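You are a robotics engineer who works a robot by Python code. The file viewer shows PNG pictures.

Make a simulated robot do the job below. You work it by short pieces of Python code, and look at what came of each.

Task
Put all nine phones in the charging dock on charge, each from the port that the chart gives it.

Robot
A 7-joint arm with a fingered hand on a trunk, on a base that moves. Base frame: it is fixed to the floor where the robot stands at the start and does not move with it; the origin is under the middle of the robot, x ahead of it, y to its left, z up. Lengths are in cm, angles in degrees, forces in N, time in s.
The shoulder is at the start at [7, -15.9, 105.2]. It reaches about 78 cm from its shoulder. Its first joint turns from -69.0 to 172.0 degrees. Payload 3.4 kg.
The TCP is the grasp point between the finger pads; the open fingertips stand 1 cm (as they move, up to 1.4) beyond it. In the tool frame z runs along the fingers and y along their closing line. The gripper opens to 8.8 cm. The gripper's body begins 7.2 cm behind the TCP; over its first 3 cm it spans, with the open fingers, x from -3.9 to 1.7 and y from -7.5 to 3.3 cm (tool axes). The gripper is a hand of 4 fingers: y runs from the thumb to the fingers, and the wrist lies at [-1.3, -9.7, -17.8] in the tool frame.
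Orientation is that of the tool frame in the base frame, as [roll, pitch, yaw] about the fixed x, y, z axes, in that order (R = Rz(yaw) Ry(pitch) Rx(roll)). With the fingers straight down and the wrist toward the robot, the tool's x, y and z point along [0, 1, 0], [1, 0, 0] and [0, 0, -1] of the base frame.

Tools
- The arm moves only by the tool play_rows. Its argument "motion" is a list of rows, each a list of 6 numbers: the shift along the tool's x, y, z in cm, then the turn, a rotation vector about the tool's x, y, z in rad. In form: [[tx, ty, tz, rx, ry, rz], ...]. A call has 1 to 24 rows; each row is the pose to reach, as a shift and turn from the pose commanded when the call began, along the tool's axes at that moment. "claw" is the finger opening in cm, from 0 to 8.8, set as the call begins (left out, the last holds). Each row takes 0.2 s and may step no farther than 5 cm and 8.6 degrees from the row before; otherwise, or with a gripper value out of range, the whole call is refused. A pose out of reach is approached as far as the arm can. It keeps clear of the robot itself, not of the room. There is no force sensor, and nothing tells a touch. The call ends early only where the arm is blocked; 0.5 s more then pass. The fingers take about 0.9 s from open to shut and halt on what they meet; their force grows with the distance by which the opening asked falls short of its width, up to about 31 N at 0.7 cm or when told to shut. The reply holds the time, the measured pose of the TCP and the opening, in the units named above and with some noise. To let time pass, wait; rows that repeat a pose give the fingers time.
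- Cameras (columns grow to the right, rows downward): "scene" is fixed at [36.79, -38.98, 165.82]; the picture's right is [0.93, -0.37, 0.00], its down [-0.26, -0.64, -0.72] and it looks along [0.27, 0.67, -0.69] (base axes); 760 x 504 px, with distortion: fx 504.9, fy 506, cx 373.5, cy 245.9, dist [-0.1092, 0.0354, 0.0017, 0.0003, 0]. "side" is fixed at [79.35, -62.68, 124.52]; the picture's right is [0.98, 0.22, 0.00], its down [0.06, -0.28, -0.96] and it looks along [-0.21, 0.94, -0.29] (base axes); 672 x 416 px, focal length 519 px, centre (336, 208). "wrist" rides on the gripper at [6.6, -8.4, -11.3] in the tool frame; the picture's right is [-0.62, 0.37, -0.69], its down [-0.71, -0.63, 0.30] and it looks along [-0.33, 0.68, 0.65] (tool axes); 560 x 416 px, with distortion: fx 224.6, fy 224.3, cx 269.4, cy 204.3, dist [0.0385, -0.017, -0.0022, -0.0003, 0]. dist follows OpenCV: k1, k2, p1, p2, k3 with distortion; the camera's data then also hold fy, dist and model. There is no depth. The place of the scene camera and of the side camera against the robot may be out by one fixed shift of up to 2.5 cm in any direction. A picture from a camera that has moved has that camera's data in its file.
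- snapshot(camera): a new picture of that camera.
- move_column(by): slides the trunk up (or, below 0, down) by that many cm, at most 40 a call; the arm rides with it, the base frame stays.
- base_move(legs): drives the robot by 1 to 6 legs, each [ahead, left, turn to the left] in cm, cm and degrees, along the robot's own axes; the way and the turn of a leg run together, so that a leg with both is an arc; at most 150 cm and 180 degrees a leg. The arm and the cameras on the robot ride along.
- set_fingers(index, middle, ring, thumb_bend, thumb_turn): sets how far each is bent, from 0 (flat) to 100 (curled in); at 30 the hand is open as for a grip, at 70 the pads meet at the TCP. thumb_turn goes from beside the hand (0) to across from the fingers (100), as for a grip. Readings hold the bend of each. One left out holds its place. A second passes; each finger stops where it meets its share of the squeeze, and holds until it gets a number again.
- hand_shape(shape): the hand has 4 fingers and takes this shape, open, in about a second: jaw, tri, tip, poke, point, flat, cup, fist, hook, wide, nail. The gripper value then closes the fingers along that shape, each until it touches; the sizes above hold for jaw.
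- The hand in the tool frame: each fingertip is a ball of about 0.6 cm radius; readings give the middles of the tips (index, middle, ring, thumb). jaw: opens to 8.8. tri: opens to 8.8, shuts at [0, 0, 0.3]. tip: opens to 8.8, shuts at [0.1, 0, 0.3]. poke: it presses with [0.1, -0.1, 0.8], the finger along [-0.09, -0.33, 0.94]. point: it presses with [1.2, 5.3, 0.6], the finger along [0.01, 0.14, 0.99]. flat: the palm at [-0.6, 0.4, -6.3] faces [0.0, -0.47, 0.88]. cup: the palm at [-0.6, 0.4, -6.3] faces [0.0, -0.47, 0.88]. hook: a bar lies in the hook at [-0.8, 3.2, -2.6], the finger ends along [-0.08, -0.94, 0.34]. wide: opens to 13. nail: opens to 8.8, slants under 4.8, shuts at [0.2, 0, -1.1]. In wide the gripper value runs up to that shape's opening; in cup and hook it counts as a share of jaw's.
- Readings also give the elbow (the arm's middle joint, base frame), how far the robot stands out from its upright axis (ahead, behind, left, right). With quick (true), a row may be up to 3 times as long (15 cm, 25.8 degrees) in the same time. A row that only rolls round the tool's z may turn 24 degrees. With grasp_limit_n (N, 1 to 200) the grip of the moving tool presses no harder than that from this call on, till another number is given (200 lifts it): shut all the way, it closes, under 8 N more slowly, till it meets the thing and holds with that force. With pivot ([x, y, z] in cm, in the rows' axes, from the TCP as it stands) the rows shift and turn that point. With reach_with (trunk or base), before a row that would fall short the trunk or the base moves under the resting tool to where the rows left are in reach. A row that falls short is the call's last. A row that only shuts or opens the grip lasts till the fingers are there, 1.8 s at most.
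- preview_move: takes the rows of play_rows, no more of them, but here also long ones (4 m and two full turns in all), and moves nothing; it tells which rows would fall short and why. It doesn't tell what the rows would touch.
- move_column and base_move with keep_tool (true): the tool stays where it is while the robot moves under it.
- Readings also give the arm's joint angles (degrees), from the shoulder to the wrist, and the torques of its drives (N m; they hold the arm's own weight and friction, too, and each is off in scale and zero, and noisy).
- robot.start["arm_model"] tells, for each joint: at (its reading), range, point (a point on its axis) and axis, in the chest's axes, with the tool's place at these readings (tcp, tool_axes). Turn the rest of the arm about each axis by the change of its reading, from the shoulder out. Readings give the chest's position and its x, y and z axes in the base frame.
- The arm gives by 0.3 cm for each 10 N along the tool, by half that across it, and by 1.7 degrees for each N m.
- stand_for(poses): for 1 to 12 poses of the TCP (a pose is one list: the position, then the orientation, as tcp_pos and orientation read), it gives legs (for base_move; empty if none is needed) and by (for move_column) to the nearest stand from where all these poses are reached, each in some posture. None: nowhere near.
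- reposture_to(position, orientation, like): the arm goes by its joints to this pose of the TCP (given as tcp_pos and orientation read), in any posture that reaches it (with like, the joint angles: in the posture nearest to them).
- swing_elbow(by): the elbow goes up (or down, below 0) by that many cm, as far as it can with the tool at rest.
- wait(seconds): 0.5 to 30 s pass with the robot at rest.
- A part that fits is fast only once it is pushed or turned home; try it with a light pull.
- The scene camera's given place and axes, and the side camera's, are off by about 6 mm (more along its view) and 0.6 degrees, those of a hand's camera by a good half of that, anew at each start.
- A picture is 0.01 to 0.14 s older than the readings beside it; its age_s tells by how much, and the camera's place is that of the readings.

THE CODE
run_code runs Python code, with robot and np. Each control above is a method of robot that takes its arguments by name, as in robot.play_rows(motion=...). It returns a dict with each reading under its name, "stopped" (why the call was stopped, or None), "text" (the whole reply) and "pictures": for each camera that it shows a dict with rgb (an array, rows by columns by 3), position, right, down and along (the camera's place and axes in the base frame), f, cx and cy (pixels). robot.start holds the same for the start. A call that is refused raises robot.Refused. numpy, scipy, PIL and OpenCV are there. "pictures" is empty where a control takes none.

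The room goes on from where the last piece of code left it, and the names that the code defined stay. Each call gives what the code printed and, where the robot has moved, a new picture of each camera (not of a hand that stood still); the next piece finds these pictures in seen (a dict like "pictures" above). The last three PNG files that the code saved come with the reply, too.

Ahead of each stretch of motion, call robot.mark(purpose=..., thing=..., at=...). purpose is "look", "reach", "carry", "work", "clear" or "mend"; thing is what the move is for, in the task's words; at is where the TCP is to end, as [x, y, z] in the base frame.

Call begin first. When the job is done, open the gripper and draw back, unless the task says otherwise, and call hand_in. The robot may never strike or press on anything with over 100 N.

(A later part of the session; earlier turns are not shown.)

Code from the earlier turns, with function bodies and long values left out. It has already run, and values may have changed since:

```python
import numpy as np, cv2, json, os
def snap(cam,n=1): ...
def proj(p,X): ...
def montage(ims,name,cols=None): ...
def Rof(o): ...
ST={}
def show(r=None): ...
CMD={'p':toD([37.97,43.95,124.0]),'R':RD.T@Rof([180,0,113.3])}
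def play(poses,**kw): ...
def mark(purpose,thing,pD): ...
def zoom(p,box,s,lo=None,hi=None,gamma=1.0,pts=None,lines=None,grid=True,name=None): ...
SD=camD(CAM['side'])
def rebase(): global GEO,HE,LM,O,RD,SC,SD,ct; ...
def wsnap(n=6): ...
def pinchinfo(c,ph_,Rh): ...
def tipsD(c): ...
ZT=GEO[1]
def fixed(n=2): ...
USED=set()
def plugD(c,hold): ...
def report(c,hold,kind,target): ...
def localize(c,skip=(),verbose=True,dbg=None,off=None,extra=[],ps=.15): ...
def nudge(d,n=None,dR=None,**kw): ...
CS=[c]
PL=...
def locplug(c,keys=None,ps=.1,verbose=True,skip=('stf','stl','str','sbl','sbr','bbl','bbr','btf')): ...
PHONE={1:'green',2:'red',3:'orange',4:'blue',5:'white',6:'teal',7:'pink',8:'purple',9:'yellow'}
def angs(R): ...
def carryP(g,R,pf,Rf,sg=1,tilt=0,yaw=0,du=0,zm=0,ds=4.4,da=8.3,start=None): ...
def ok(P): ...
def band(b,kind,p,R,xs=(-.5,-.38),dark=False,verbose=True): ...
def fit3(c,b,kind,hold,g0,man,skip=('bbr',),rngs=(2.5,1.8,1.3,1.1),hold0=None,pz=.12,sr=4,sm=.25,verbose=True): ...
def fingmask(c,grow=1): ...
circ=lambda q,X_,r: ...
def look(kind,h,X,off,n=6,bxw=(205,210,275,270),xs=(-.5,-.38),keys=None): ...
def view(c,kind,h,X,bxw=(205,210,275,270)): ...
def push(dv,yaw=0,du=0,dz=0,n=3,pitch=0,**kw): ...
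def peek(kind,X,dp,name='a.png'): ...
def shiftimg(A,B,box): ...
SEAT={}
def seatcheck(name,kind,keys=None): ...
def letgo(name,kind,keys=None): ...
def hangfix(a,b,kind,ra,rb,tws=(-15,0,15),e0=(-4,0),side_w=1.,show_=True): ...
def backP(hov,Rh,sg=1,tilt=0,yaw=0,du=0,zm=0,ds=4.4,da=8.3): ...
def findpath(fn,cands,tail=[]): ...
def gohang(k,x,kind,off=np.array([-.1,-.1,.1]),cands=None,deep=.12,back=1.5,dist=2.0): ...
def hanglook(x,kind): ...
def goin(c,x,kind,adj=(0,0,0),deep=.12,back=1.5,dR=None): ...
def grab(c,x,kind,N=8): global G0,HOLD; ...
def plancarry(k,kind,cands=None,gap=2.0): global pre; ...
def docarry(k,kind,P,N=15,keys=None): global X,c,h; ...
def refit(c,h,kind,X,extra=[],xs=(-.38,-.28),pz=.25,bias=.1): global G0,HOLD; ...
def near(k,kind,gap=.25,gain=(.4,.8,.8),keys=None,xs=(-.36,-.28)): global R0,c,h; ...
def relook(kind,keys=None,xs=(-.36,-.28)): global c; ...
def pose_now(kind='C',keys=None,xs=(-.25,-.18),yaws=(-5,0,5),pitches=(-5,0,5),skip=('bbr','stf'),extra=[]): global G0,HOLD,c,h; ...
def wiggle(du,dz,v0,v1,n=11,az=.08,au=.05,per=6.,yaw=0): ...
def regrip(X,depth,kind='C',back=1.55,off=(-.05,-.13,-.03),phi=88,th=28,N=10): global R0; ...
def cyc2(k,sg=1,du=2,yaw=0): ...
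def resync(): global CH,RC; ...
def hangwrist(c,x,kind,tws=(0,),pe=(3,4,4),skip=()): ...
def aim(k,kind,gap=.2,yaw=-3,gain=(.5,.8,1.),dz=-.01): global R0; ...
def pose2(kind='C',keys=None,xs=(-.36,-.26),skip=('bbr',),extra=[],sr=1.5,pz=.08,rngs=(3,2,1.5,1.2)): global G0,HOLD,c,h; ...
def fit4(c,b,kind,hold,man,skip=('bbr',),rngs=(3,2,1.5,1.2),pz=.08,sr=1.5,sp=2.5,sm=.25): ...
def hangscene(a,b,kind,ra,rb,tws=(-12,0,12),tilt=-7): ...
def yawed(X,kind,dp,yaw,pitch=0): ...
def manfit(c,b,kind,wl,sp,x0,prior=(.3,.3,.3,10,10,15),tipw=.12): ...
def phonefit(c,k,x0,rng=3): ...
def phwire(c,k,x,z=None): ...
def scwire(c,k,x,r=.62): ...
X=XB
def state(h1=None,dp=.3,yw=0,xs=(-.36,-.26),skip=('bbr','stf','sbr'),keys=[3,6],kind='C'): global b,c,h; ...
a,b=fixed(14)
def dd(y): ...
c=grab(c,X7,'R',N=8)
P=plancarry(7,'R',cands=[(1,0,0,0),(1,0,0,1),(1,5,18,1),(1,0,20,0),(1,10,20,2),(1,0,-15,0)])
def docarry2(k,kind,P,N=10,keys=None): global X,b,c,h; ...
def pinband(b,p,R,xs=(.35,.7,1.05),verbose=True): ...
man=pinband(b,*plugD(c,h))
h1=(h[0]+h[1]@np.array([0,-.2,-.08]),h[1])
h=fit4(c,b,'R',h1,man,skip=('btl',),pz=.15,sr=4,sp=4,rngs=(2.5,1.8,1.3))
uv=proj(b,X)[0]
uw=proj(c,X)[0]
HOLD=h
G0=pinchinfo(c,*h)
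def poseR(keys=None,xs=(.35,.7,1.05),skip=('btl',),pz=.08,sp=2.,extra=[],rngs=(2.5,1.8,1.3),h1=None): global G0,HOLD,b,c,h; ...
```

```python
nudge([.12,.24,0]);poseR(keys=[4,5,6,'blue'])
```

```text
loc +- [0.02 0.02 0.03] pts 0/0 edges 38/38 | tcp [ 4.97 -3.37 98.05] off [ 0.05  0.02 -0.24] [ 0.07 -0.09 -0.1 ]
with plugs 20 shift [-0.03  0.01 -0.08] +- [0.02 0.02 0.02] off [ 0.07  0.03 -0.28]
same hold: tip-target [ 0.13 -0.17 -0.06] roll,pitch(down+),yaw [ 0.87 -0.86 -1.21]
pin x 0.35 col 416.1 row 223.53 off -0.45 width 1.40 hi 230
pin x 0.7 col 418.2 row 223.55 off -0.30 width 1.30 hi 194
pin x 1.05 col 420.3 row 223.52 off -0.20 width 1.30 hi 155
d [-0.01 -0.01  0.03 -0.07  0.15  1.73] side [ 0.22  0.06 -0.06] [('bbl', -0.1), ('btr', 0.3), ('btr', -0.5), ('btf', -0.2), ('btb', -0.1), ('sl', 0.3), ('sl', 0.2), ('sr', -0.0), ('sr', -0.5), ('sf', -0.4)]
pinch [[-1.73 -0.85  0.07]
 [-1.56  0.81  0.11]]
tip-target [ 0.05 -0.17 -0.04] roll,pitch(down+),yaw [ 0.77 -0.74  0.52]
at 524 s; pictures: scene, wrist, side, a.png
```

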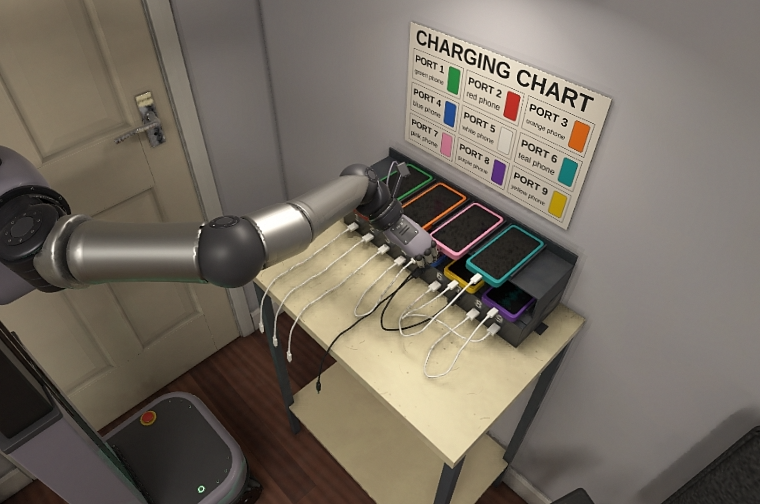

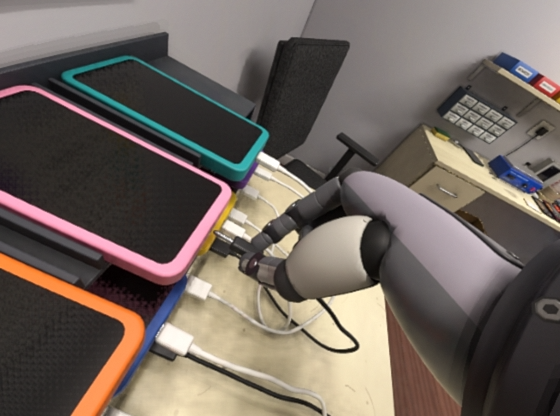

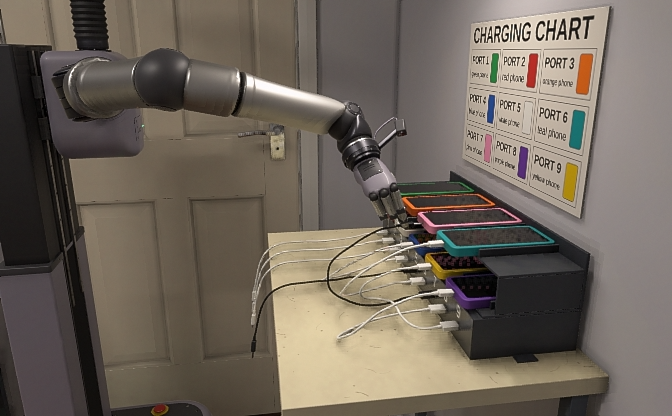

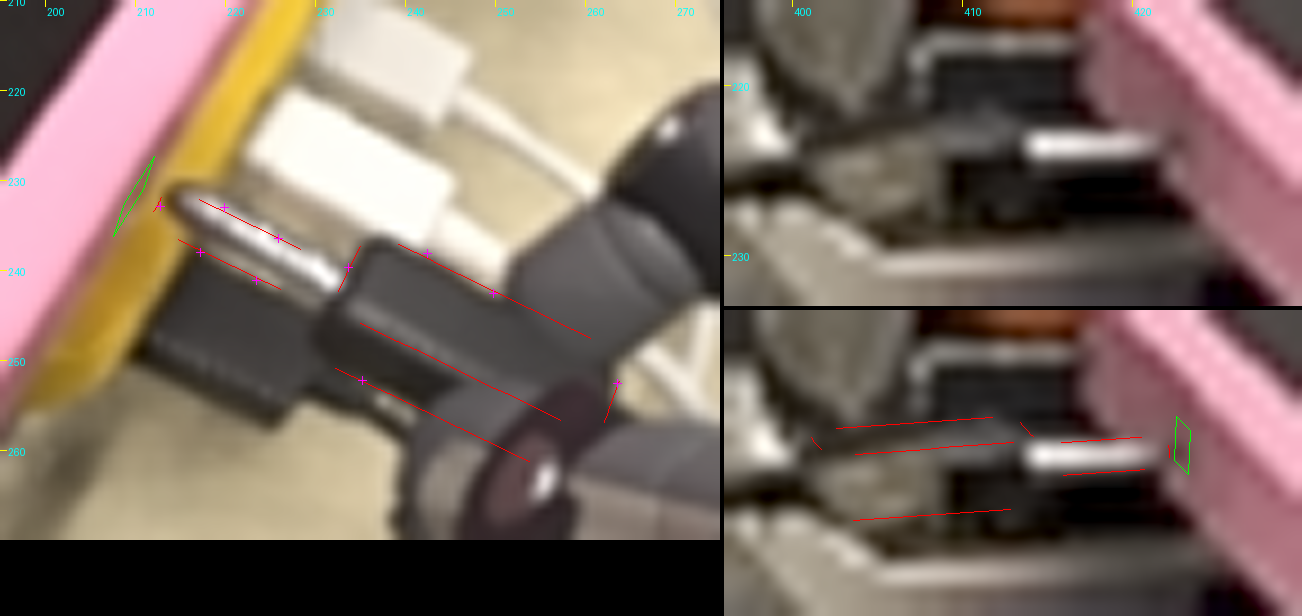

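```python
hR=(h[0]+h[1]@np.array([.01,0,-.03]),h[1]@Rof([0,0,-1.7]));mid=h[0]+h[1]@np.array([-1.45,0,0]);hR=(mid-hR[1]@np.array([-1.46,0,.03]),hR[1])
nudge([-.08,.06,.08]);poseR(keys=[4,5,6,'blue'],h1=hR,skip=('btl','sl','sr','btb'))
```

```text
loc +- [0.02 0.03 0.03] pts 0/0 edges 43/43 | tcp [ 4.84 -3.35 98.2 ] off [-0.   -0.02 -0.17] [ 0.1  -0.14 -0.07]
with plugs 21 shift [-0.03  0.01 -0.05] +- [0.01 0.02 0.02] off [ 0.01 -0.02 -0.19]
same hold: tip-target [-0.01 -0.15  0.1 ] roll,pitch(down+),yaw [ 0.81 -0.7  -1.12]
pin x 0.35 col 416.0 row 222.56 off -0.20 width 1.50 hi 248
pin x 0.7 col 418.1 row 222.63 off 0.00 width 1.50 hi 192
pin x 1.05 col 420.2 row 222.56 off 0.05 width 1.40 hi 153
d [-0.03  0.06  0.01  0.07 -0.89 -3.91] side [ 0.14 -0.04 -0.07] [('bbl', 0.2), ('btr', 0.1), ('btr', -0.2), ('btf', 0.1), ('sf', 0.1)]
pinch [[-1.62 -0.93  0.1 ]
 [-1.62  0.74  0.14]]
tip-target [ 0.12 -0.19  0.15] roll,pitch(down+),yaw [ 0.96 -1.53 -5.05]
at 524 s; pictures: scene, wrist, side, a.png
```

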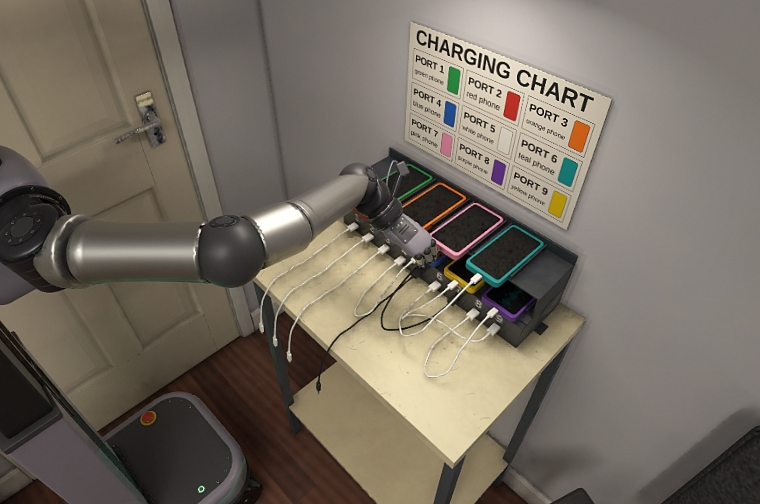

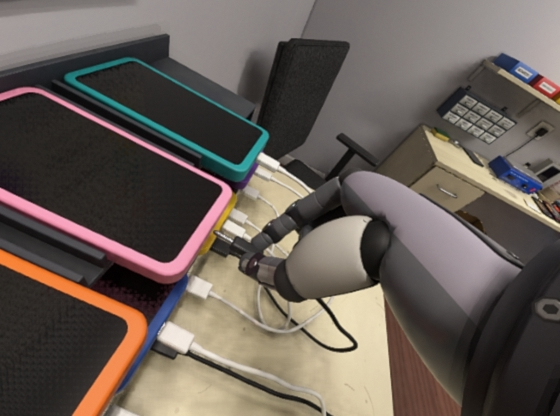

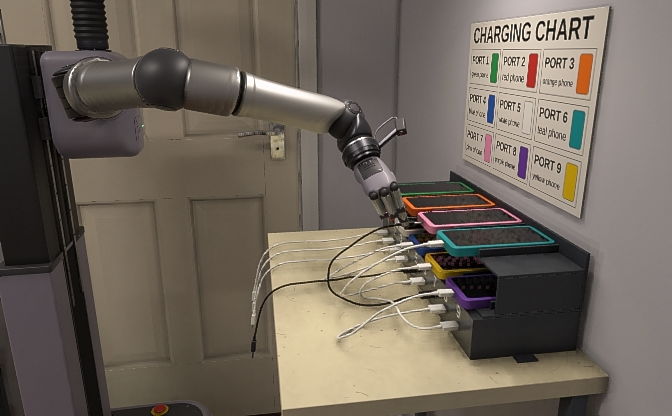

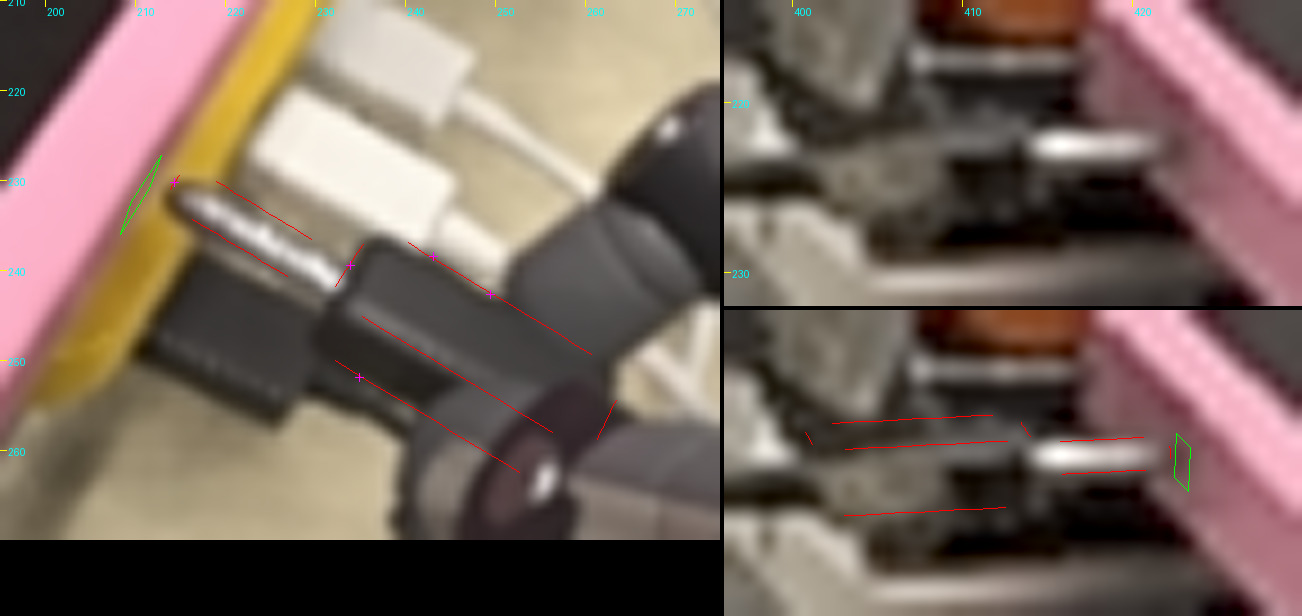

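```python
h=hR;HOLD=hR;R0=dict(ST);push(.65,du=-.03,dz=-.03,n=3)
def lookR(keys=[4,5,6,'blue']):
    global c,b
    c=localize(wsnap(8),off=c['off']);c=locplug(c,keys=keys,verbose=False);b=dict(SD);s=snap('side',12);b['avg']=s['avg'];b['rgb']=s['rgb'];b.pop('_f32',None);c['side']=b
    print('same hold',end=' ');report(c,h,'R',X);print('tips',tipsD(c)+[0,0,ZT]);view(c,'R',h,X,bxw=(195,210,275,270))
lookR()
```

```text
F [-0.07  3.4  -0.91] adv [ 0.03  0.64 -0.12] open 0.51 tips [0.06, 0.71, 0.3] [-0.05, -0.97, 0.2]
loc +- [0.04 0.02 0.06] pts 0/0 edges 37/39 | tcp [ 4.95 -2.77 97.93] off [ 0.14 -0.09 -0.4 ] [-0.01 -0.79 -0.16]
same hold tip-target [ 0.09  0.44 -0.14] roll,pitch(down+),yaw [ 0.48 -0.69 -1.23]
tips [[ 5.67 -2.65 97.71]
 [ 3.99 -2.62 97.7 ]]
at 525 s; pictures: scene, wrist, side, a.png
```

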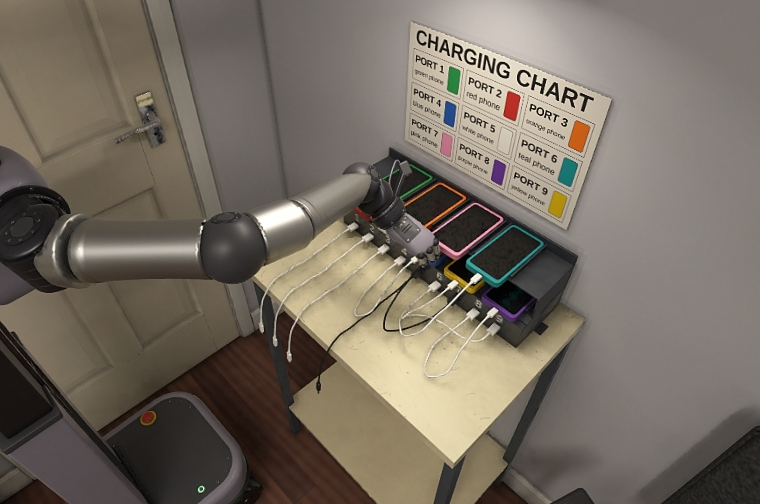

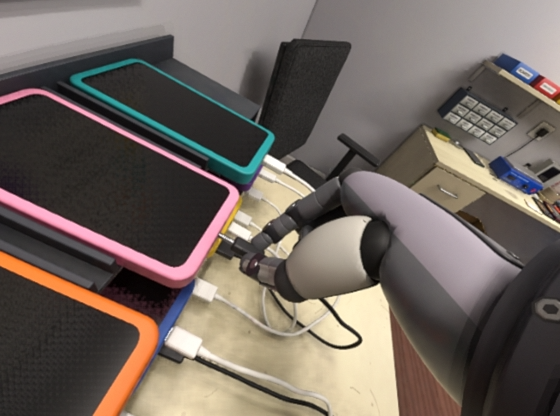

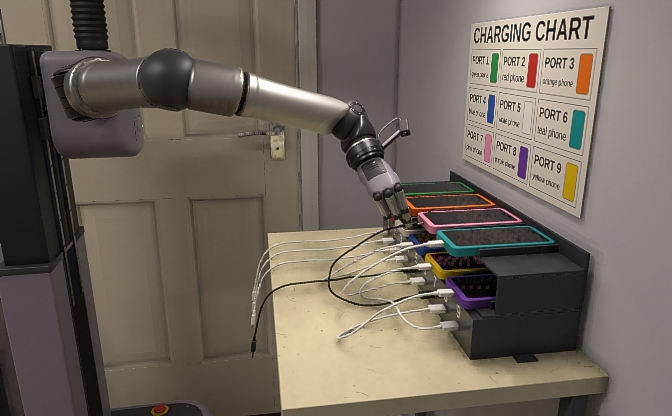

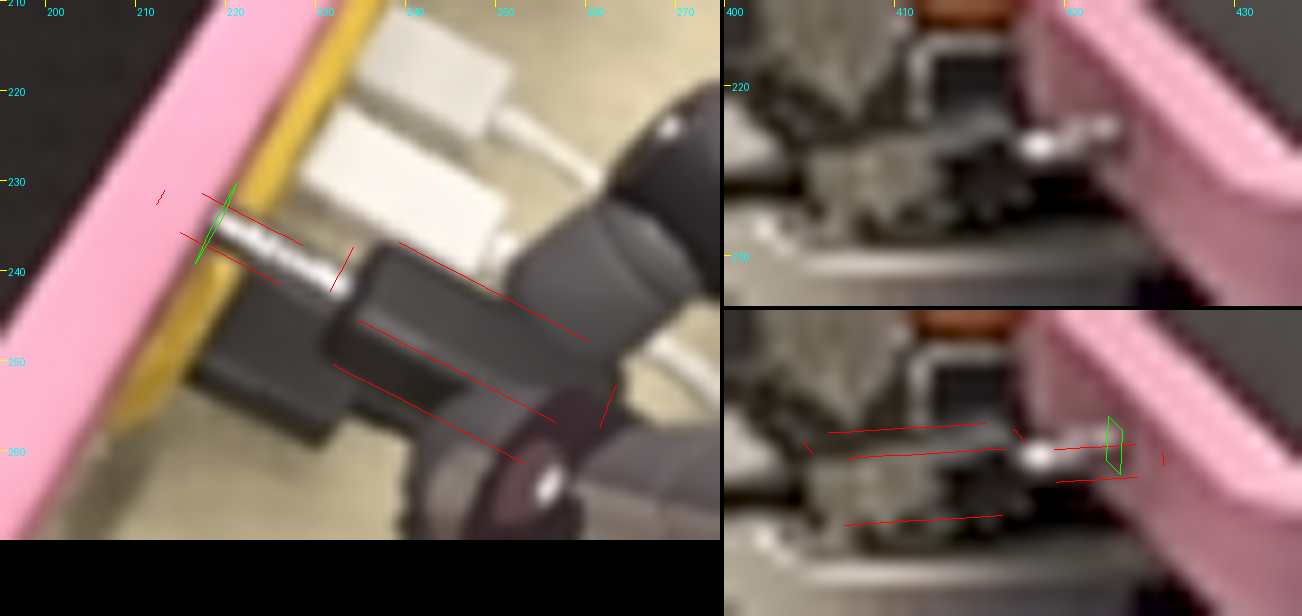

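```python
push(.6,du=-.15,dz=.13,yaw=-1,n=3,claw=0,grasp_limit_n=12);lookR()
```

```text
F [-0.68  3.68  0.88] adv [-0.18  1.04  0.1 ] open 0.48 tips [0.13, 0.68, 0.38] [-0.04, -0.78, 0.12]
loc +- [0.01 0.02 0.02] pts 0/0 edges 42/43 | tcp [ 4.74 -2.29 98.24] off [ 0.08 -0.21 -0.22] [-0.15 -0.11  0.13]
same hold tip-target [-0.06  0.92  0.12] roll,pitch(down+),yaw [ 0.86 -0.55 -1.91]
tips [[ 5.48 -2.07 97.93]
 [ 3.99 -2.18 98.05]]
at 526 s; pictures: scene, wrist, side, a.png
```

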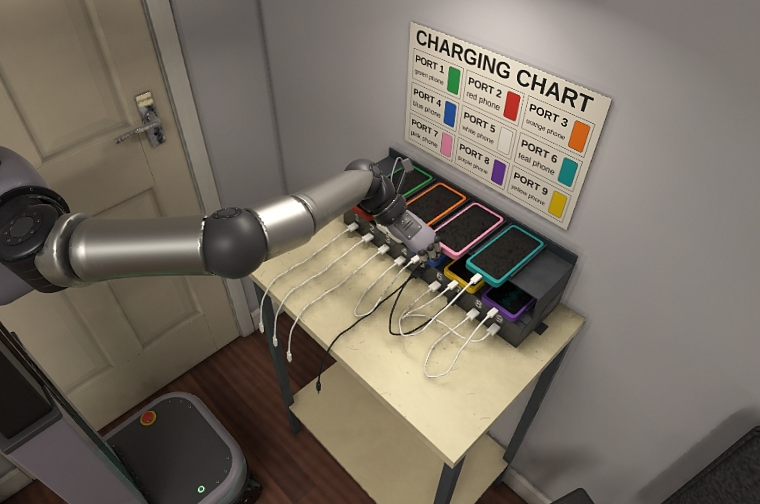

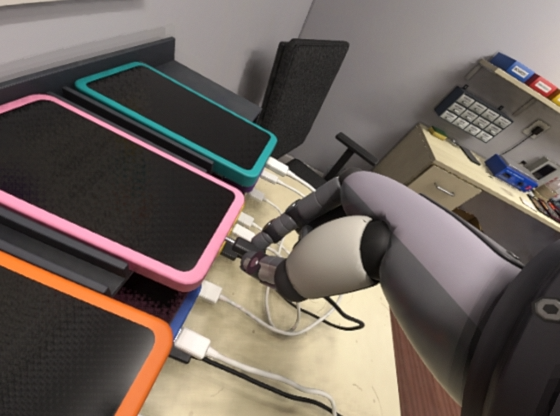

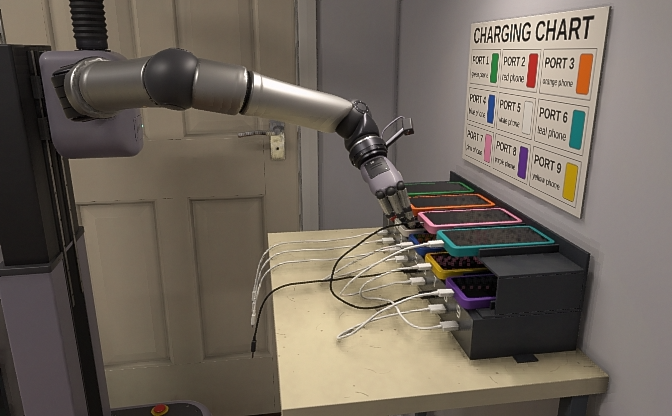

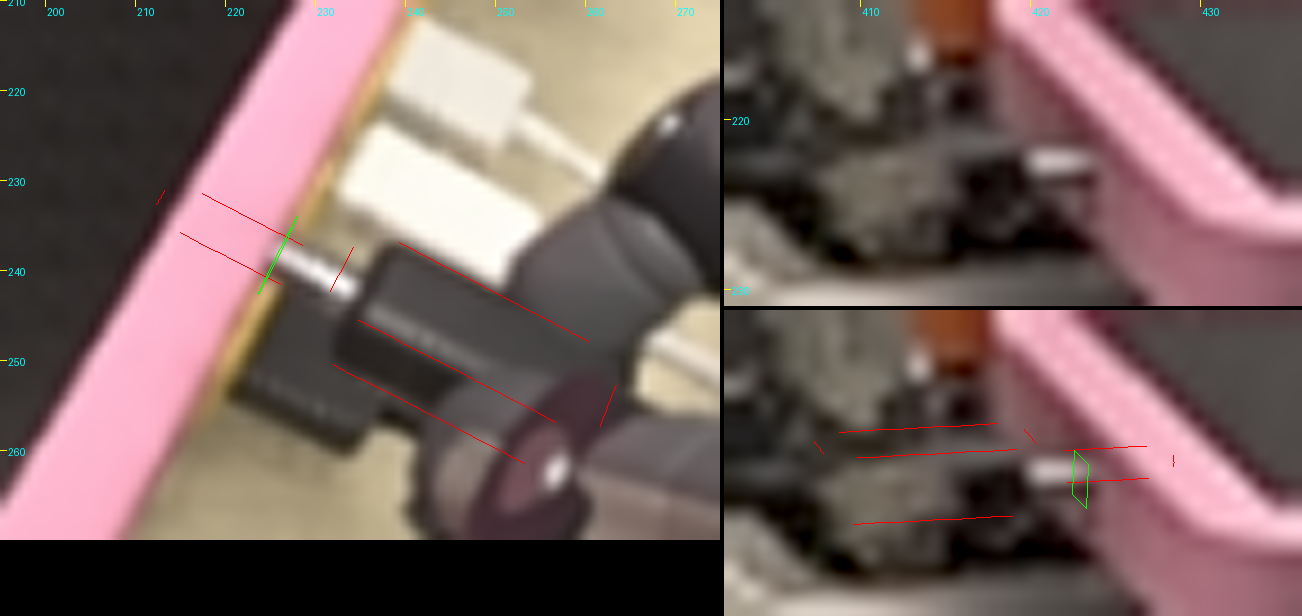

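```python
push(.85,du=-.15,dz=-.1,yaw=-1.5,n=4,claw=0,grasp_limit_n=14);lookR()
```

```text
F [-2.04  9.96  0.17] adv [-0.06  1.52  0.16] open 0.5 tips [0.16, 0.76, 0.33] [-0.21, -0.76, 0.04]
loc +- [0.02 0.03 0.03] pts 0/0 edges 41/41 | tcp [ 4.71 -1.88 98.35] off [ 0.2  -0.65 -0.01] [-0.06 -0.   -0.13]
same hold tip-target [0.01 1.32 0.22] roll,pitch(down+),yaw [ 0.89 -0.71 -3.65]
tips [[ 5.53 -1.7  98.08]
 [ 3.96 -1.94 98.15]]
at 528 s; pictures: scene, wrist, side, a.png
```

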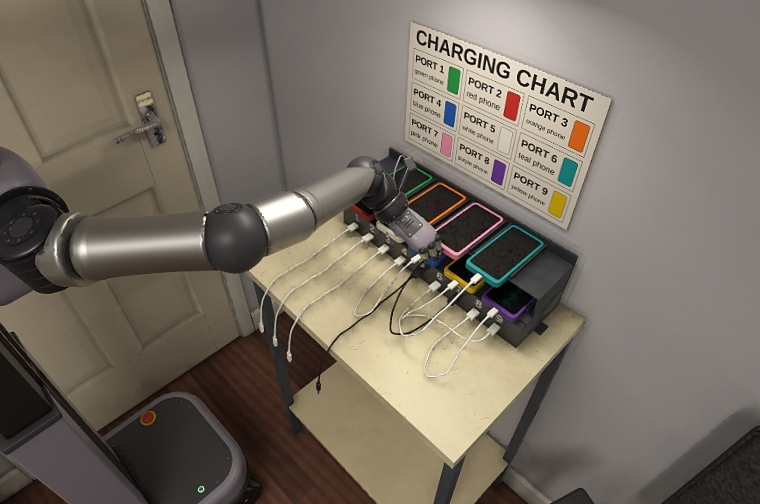

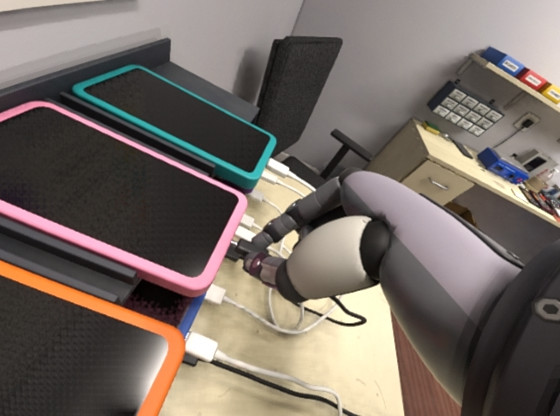

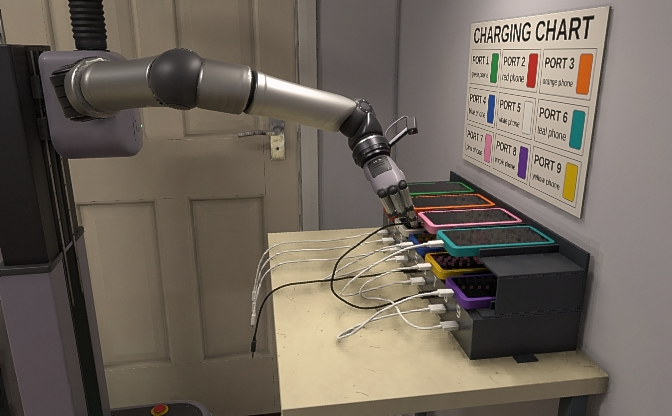

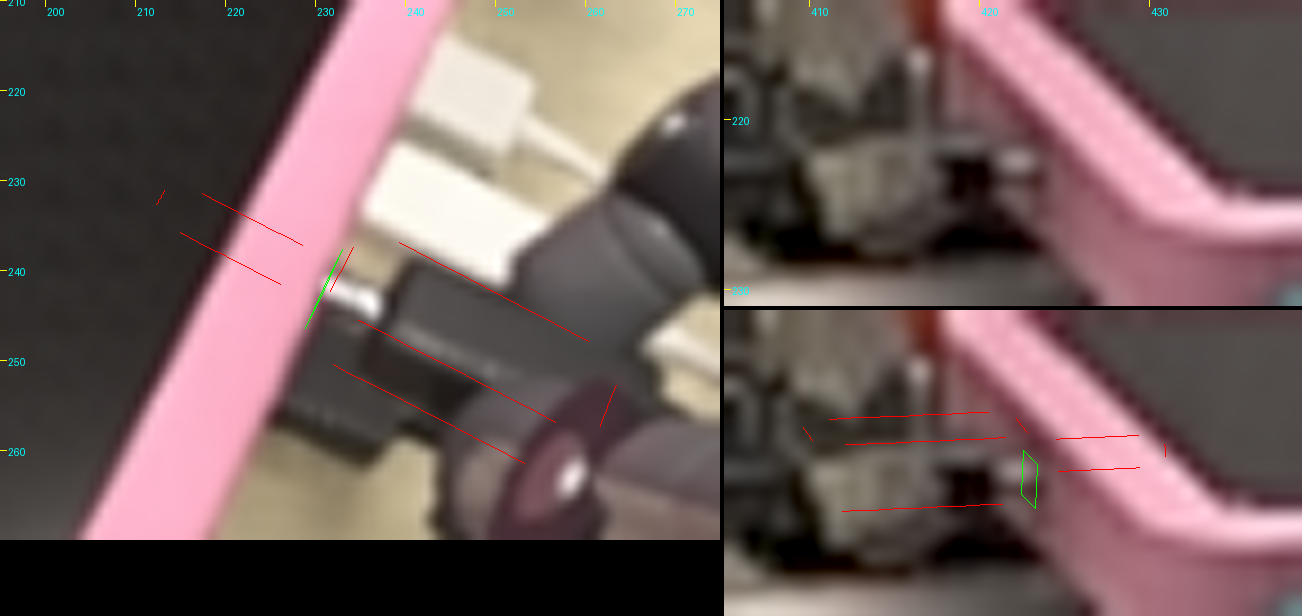

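```python
push(.35,du=-.1,dz=-.3,yaw=-2,n=4,claw=0,grasp_limit_n=18);lookR()
```

```text
F [-1.33  9.3  -3.09] adv [-0.23  1.86 -0.04] open 0.42 tips [0.16, 0.76, 0.33] [-0.07, -0.76, 0.17]
loc +- [0.01 0.02 0.02] pts 0/0 edges 40/40 | tcp [ 4.64 -1.51 98.18] off [ 0.24 -0.62  0.11] [ 0.04 -0.21  0.14]
same hold tip-target [0.03 1.69 0.08] roll,pitch(down+),yaw [ 0.86 -0.82 -5.39]
tips [[ 5.46 -1.35 97.93]
 [ 3.91 -1.36 97.94]]
at 529 s; pictures: scene, wrist, side, a.png
```

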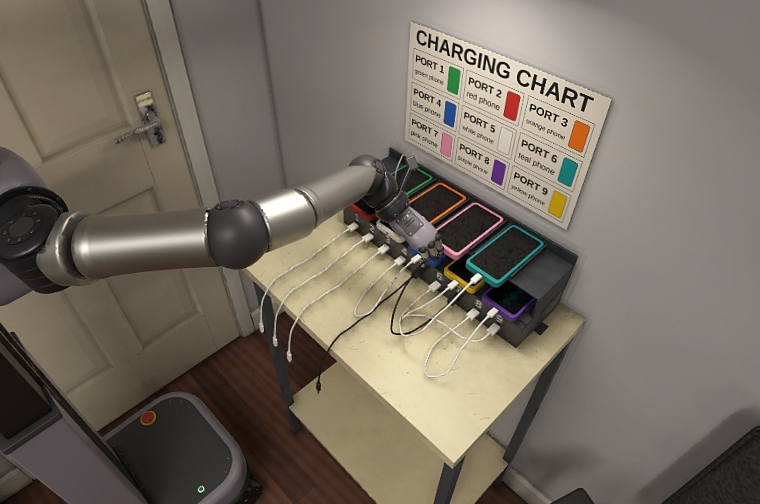

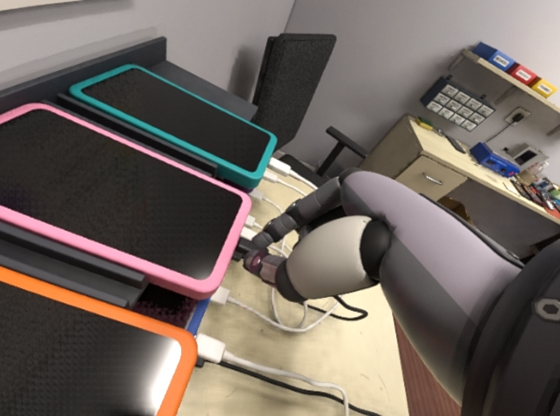

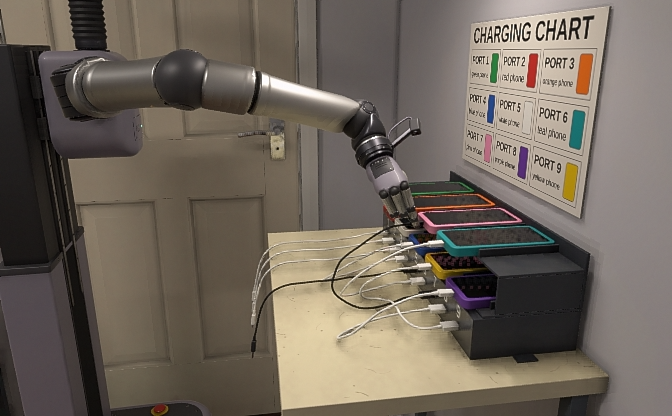

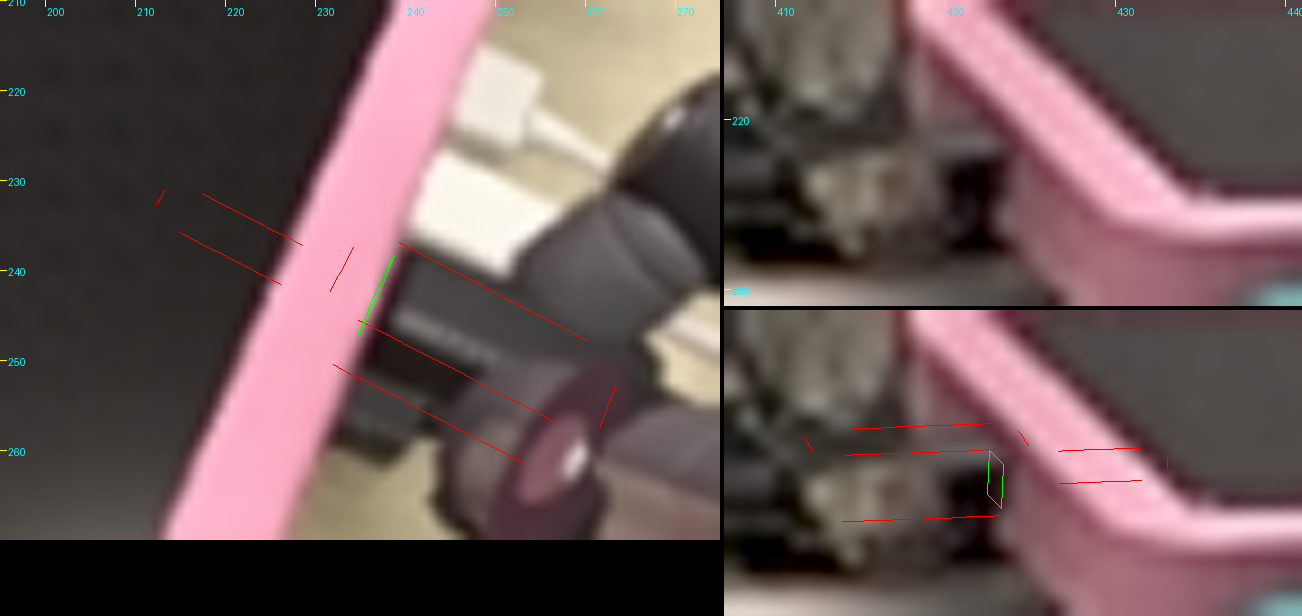

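```python
push(.3,du=-.05,dz=.04,n=2);lookR()
```

```text
F [-0.97 14.56 -3.6 ] adv [-0.16  1.94  0.01] open 0.44 tips [0.16, 0.76, 0.33] [-0.07, -0.76, 0.17]
loc +- [0.01 0.02 0.02] pts 0/0 edges 39/39 | tcp [ 4.63 -1.41 98.18] off [ 0.28 -0.82  0.08] [-0.12 -0.14 -0.17]
same hold tip-target [0.04 1.78 0.07] roll,pitch(down+),yaw [ 0.9  -0.65 -5.69]
tips [[ 5.45 -1.26 97.93]
 [ 3.9  -1.27 97.94]]
at 529 s; pictures: scene, wrist, side, a.png
```

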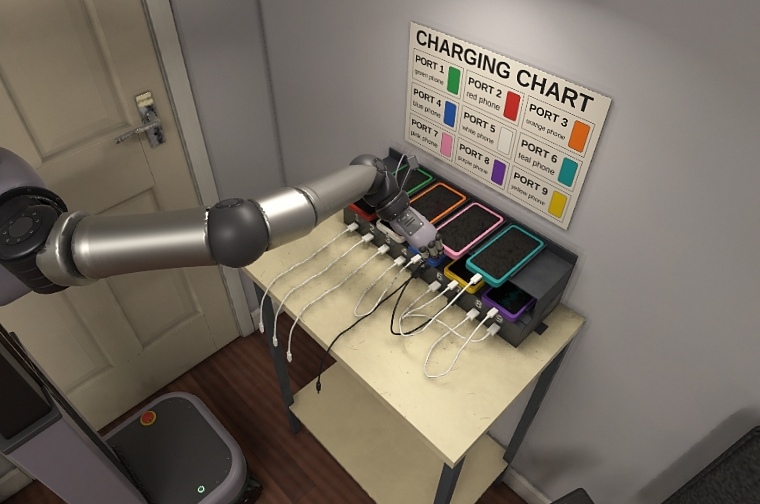

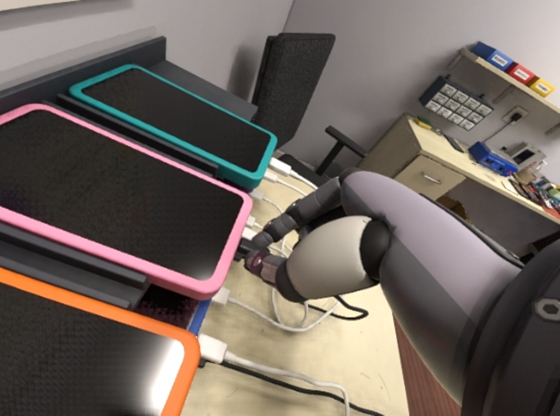

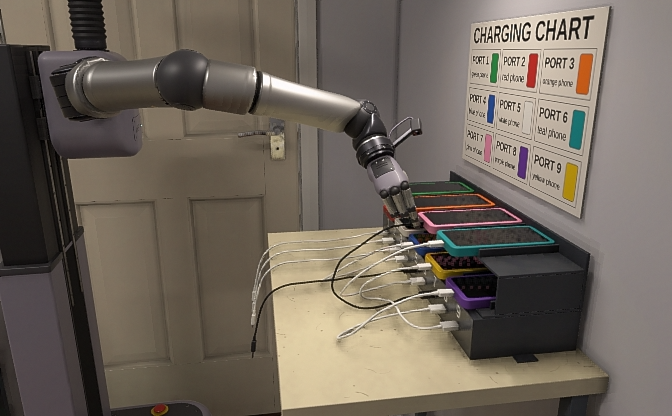

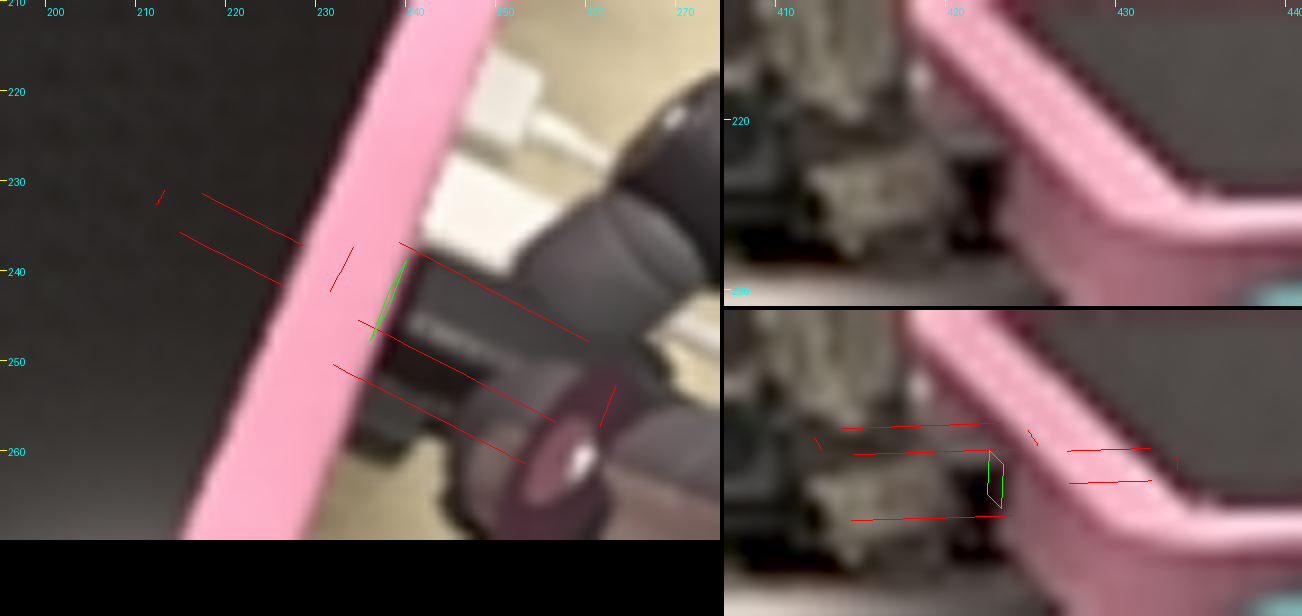

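```python
mark('work','light pull on the plug in the pink phone',CMD['p']+[.3,-1.35,.2])
push(-1.35,du=.3,dz=.2,yaw=3,n=4,claw=0,grasp_limit_n=11);lookR()
```

```text
F [-0.43 -1.64  1.01] adv [-0.22  1.43 -0.09] open 0.6 tips [0.13, 0.65, 0.3] [0.24, -0.9, 0.17]
loc +- [0.01 0.04 0.03] pts 0/0 edges 29/34 | tcp [ 4.66 -2.03 98.23] off [-0.   -0.09 -0.08] [-0.24  0.04  0.07]
same hold tip-target [-0.1  1.2  0.1] roll,pitch(down+),yaw [ 1.02 -0.41 -2.49]
tips [[ 5.36 -1.83 97.98]
 [ 3.83 -1.6  98.11]]
at 532 s; pictures: scene, wrist, side, a.png
```

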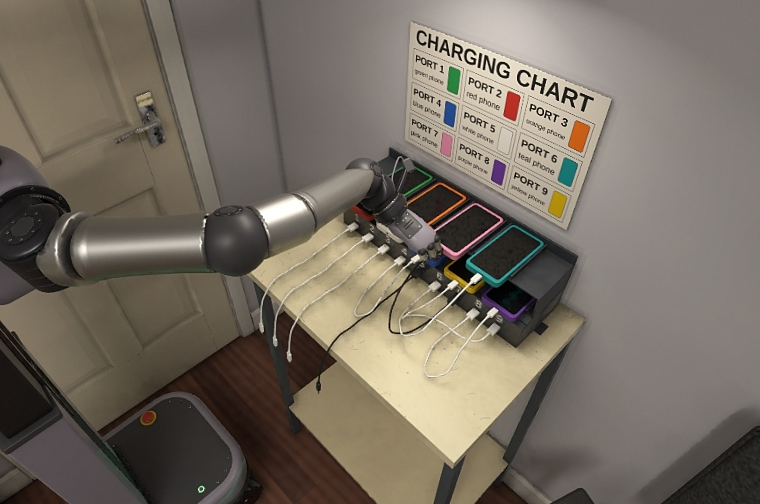

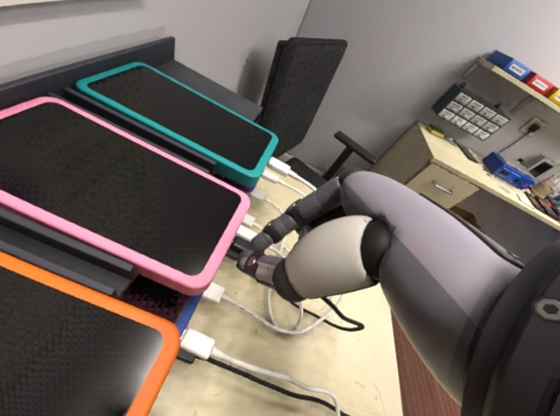

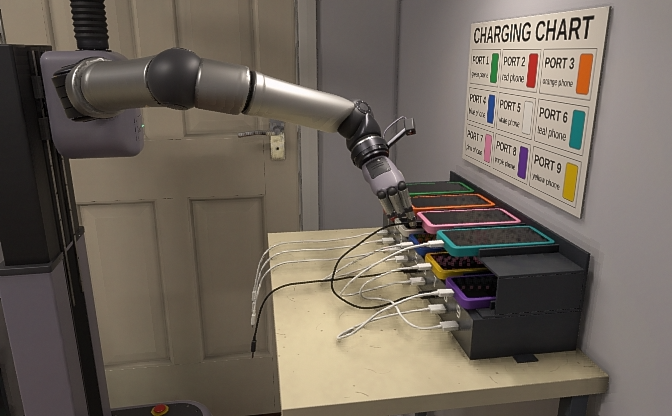

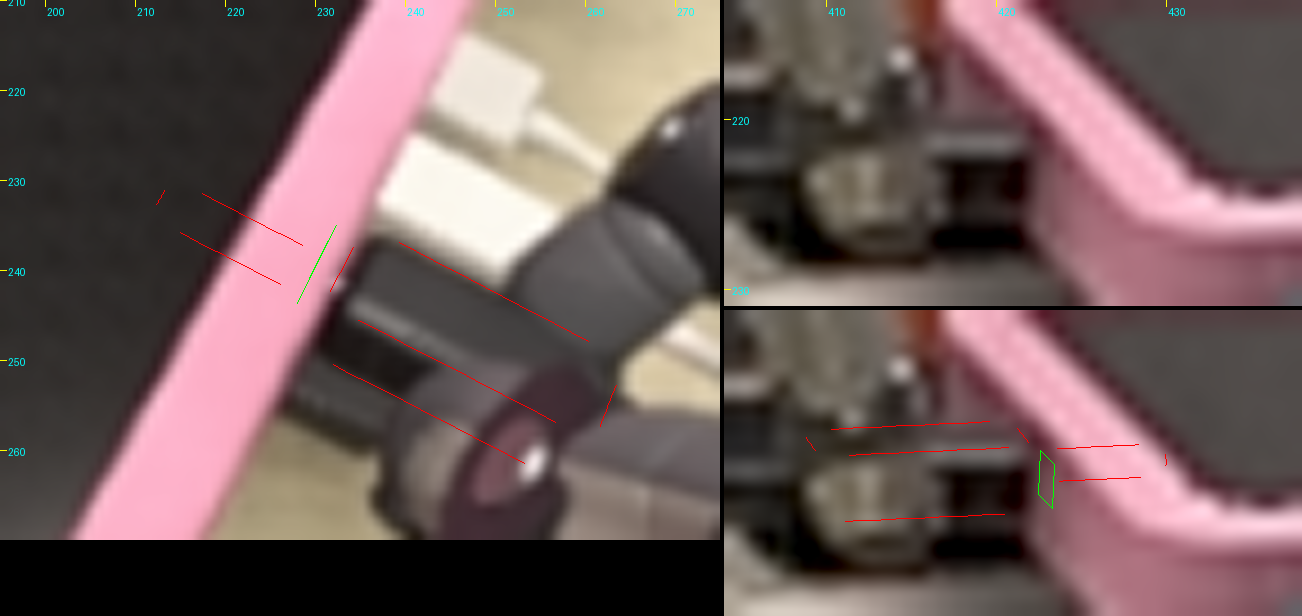

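```python
mark('work','round plug into the pink phone',CMD['p']+[-.1,.75,-.1])
push(.75,du=-.08,dz=-.12,yaw=-1,n=3)
def letgo2(name,kind,keys=None,du=.1):
    p0,R0_=CMD['p'].copy(),CMD['R'].copy()
    mark('clear','plug in the %s phone'%name,p0+[du,-3.8,2.6])
    play([(p0+[du,-.3,0],R0_)],claw=2.0,grasp_limit_n=12)
    play([(p0+[du,-.8,.6],R0_),(p0+[du,-2.1,1.7],R0_),(p0+[du,-3.8,2.6],R0_)]);show();USED.add(name)
    return seatcheck(name,kind,keys)
c=letgo2('pink','R',keys=[4,6,'blue'])
try: phonefit(c,'pink',[0,0,0])
except Exception as e: print(e)
```

```text
F [ 0.06  6.72 -0.79] adv [-0.01  1.75  0.13] open 0.6 tips [0.13, 0.65, 0.3] [0.14, -0.9, 0.23]
t 534.7 tcpD [  4.57  -4.8  100.51] ori [178.6, -25.8, 14.2] open 2.3 stopped None 
 q [109.2, 59.9, 58.7, 82.9, 55.5, 80.7, -43.2] tau [12.41, -2.57, 5.09, -1.95, -0.4, 0.11, -0.21] 
 tips [[0.0, 1.69, 0.31], [-0.73, -0.44, -3.94], [-2.09, -0.59, -4.65], [0.15, -1.65, 0.24]] bend [61.0, 93.0, 95.0, 59.0, 100.0] elbow [  0.92 -40.35 122.14] chest [-0.71, 33.62, 118.04]
loc +- [0.02 0.03 0.03] pts 0/0 edges 39/39 | tcp [  4.59  -4.99 100.48] off [-0.08 -0.01 -0.3 ] [-0.07 -0.28 -0.03]
with plugs 20 shift [-0.01  0.01 -0.03] +- [0.02 0.02 0.02] off [-0.08  0.   -0.32]
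depth,du,dz,roll,pitch,yaw [ 1.24 -0.01  0.   -0.19 -0.   -1.04] +- [0.04 0.03 0.03 1.45 4.54 2.57] rms 0.18 9
pink shift u,v,yaw [-0.02  0.02 -0.43] +- [0.01 0.01 0.16] 18 [[-2.5, 0.7], [-1.8, 0.7], [-0.9, 0.7], [0.0, 0.7], [0.9, 0.7], [1.8, 0.7], [2.5, 0.7], [-3.4, 1.6], [-3.4, 2.2], [-3.4, 2.9], [-3.4, 3.8], [-3.4, 6.0], [3.4, 1.6], [3.4, 2.2], [3.4, 2.9], [3.4, 3.8], [3.4, 6.0], [3.4, 9.0]]
at 535 s; pictures: scene, wrist, side, b.png, a.png
```

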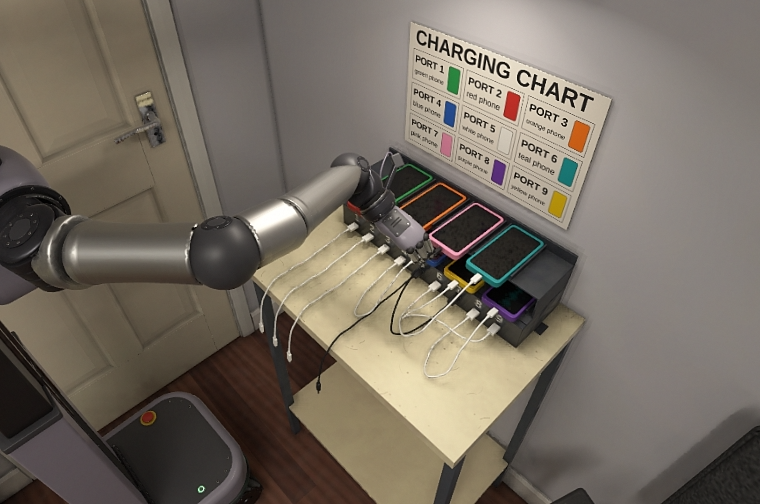

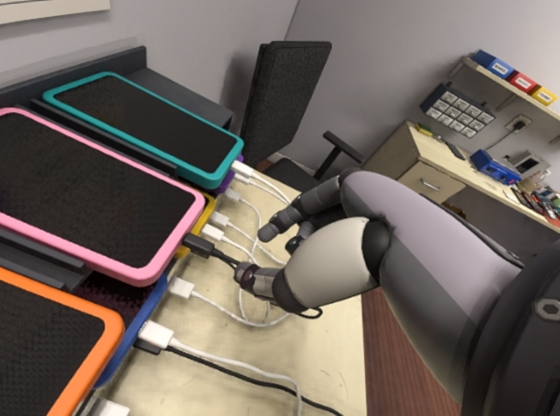

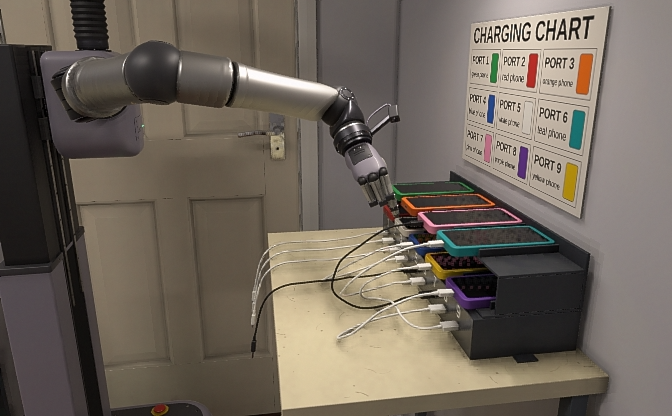

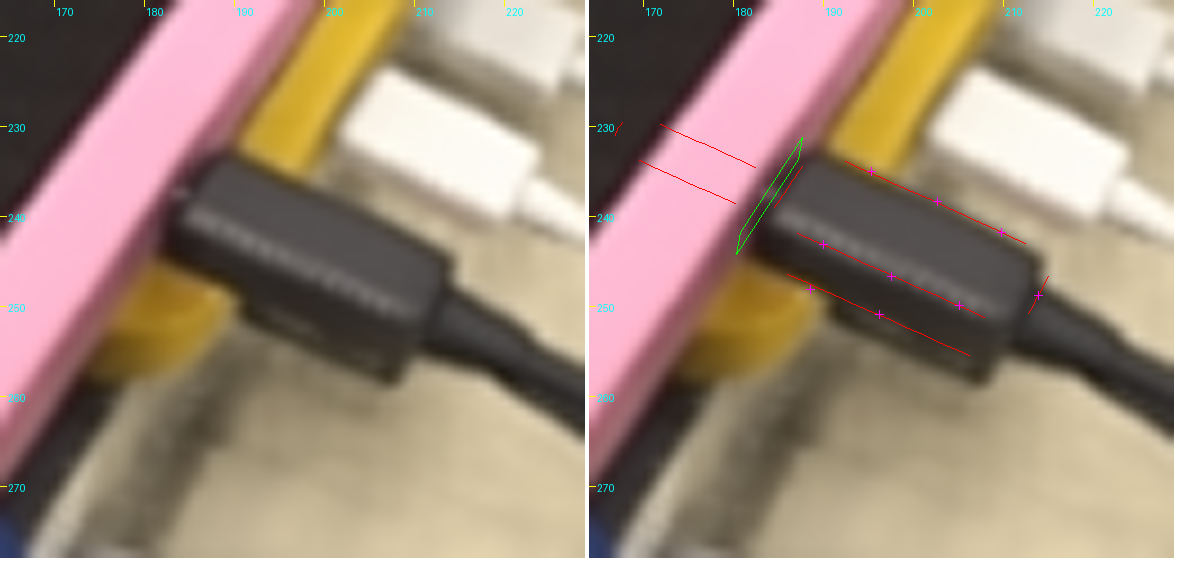

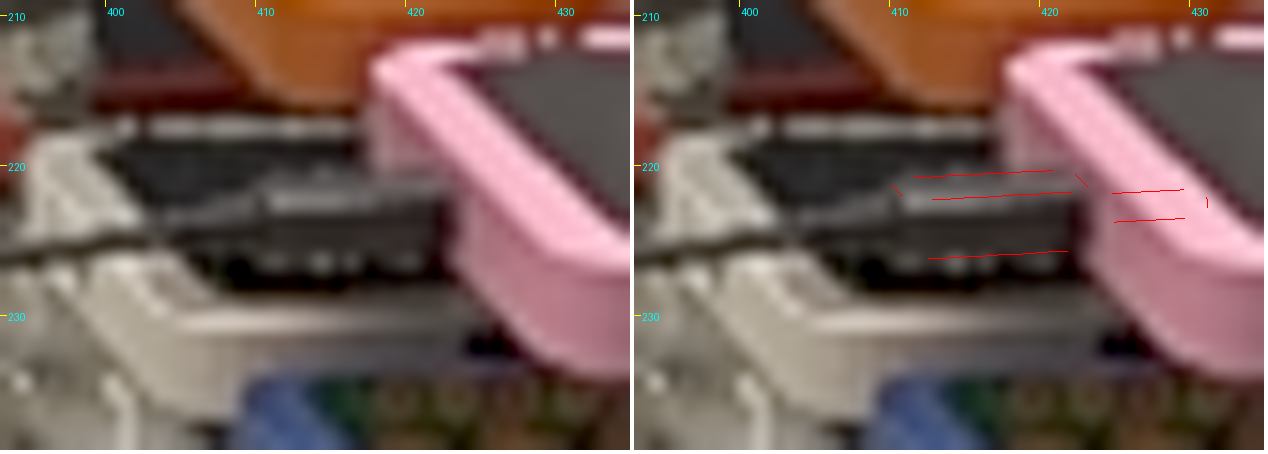

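```python
PL['pink']=SEAT['pink']
a,b=fixed(14)
montage([zoom(a,(307,372,331,402),22,gamma=.6),zoom(b,(242,331,266,361),22,gamma=.7)],'b.png')
X5=hangfix(a,b,'R',(318.6,384),(253.8,341),tws=(-15,0,15),e0=(-6,0));print(X5)
```

```text
rear [  0.01 -28.52  75.82] [array([-0.,  0.]), array([ 0.1, -0. ])]
hang [ -0.07 -28.74  73.75  -8.12   1.07  -5.19] +- [0.08 0.02 0.08 1.24 2.76 5.04] score 7.8 of [9, 3]
hang [ -0.03 -28.77  73.78  -6.62   1.52  -1.92] +- [0.08 0.02 0.09 1.23 3.02 5.05] score 7.7 of [9, 3]
hang [ -0.03 -28.76  73.77  -7.38   1.43  -2.48] +- [ 0.09  0.03  0.09  2.21  3.05 13.1 ] score 6.3 of [7, 3]
[ -0.07 -28.74  73.75  -8.12   1.07  -5.19]
at 535 s; pictures: b.png, a.png
```

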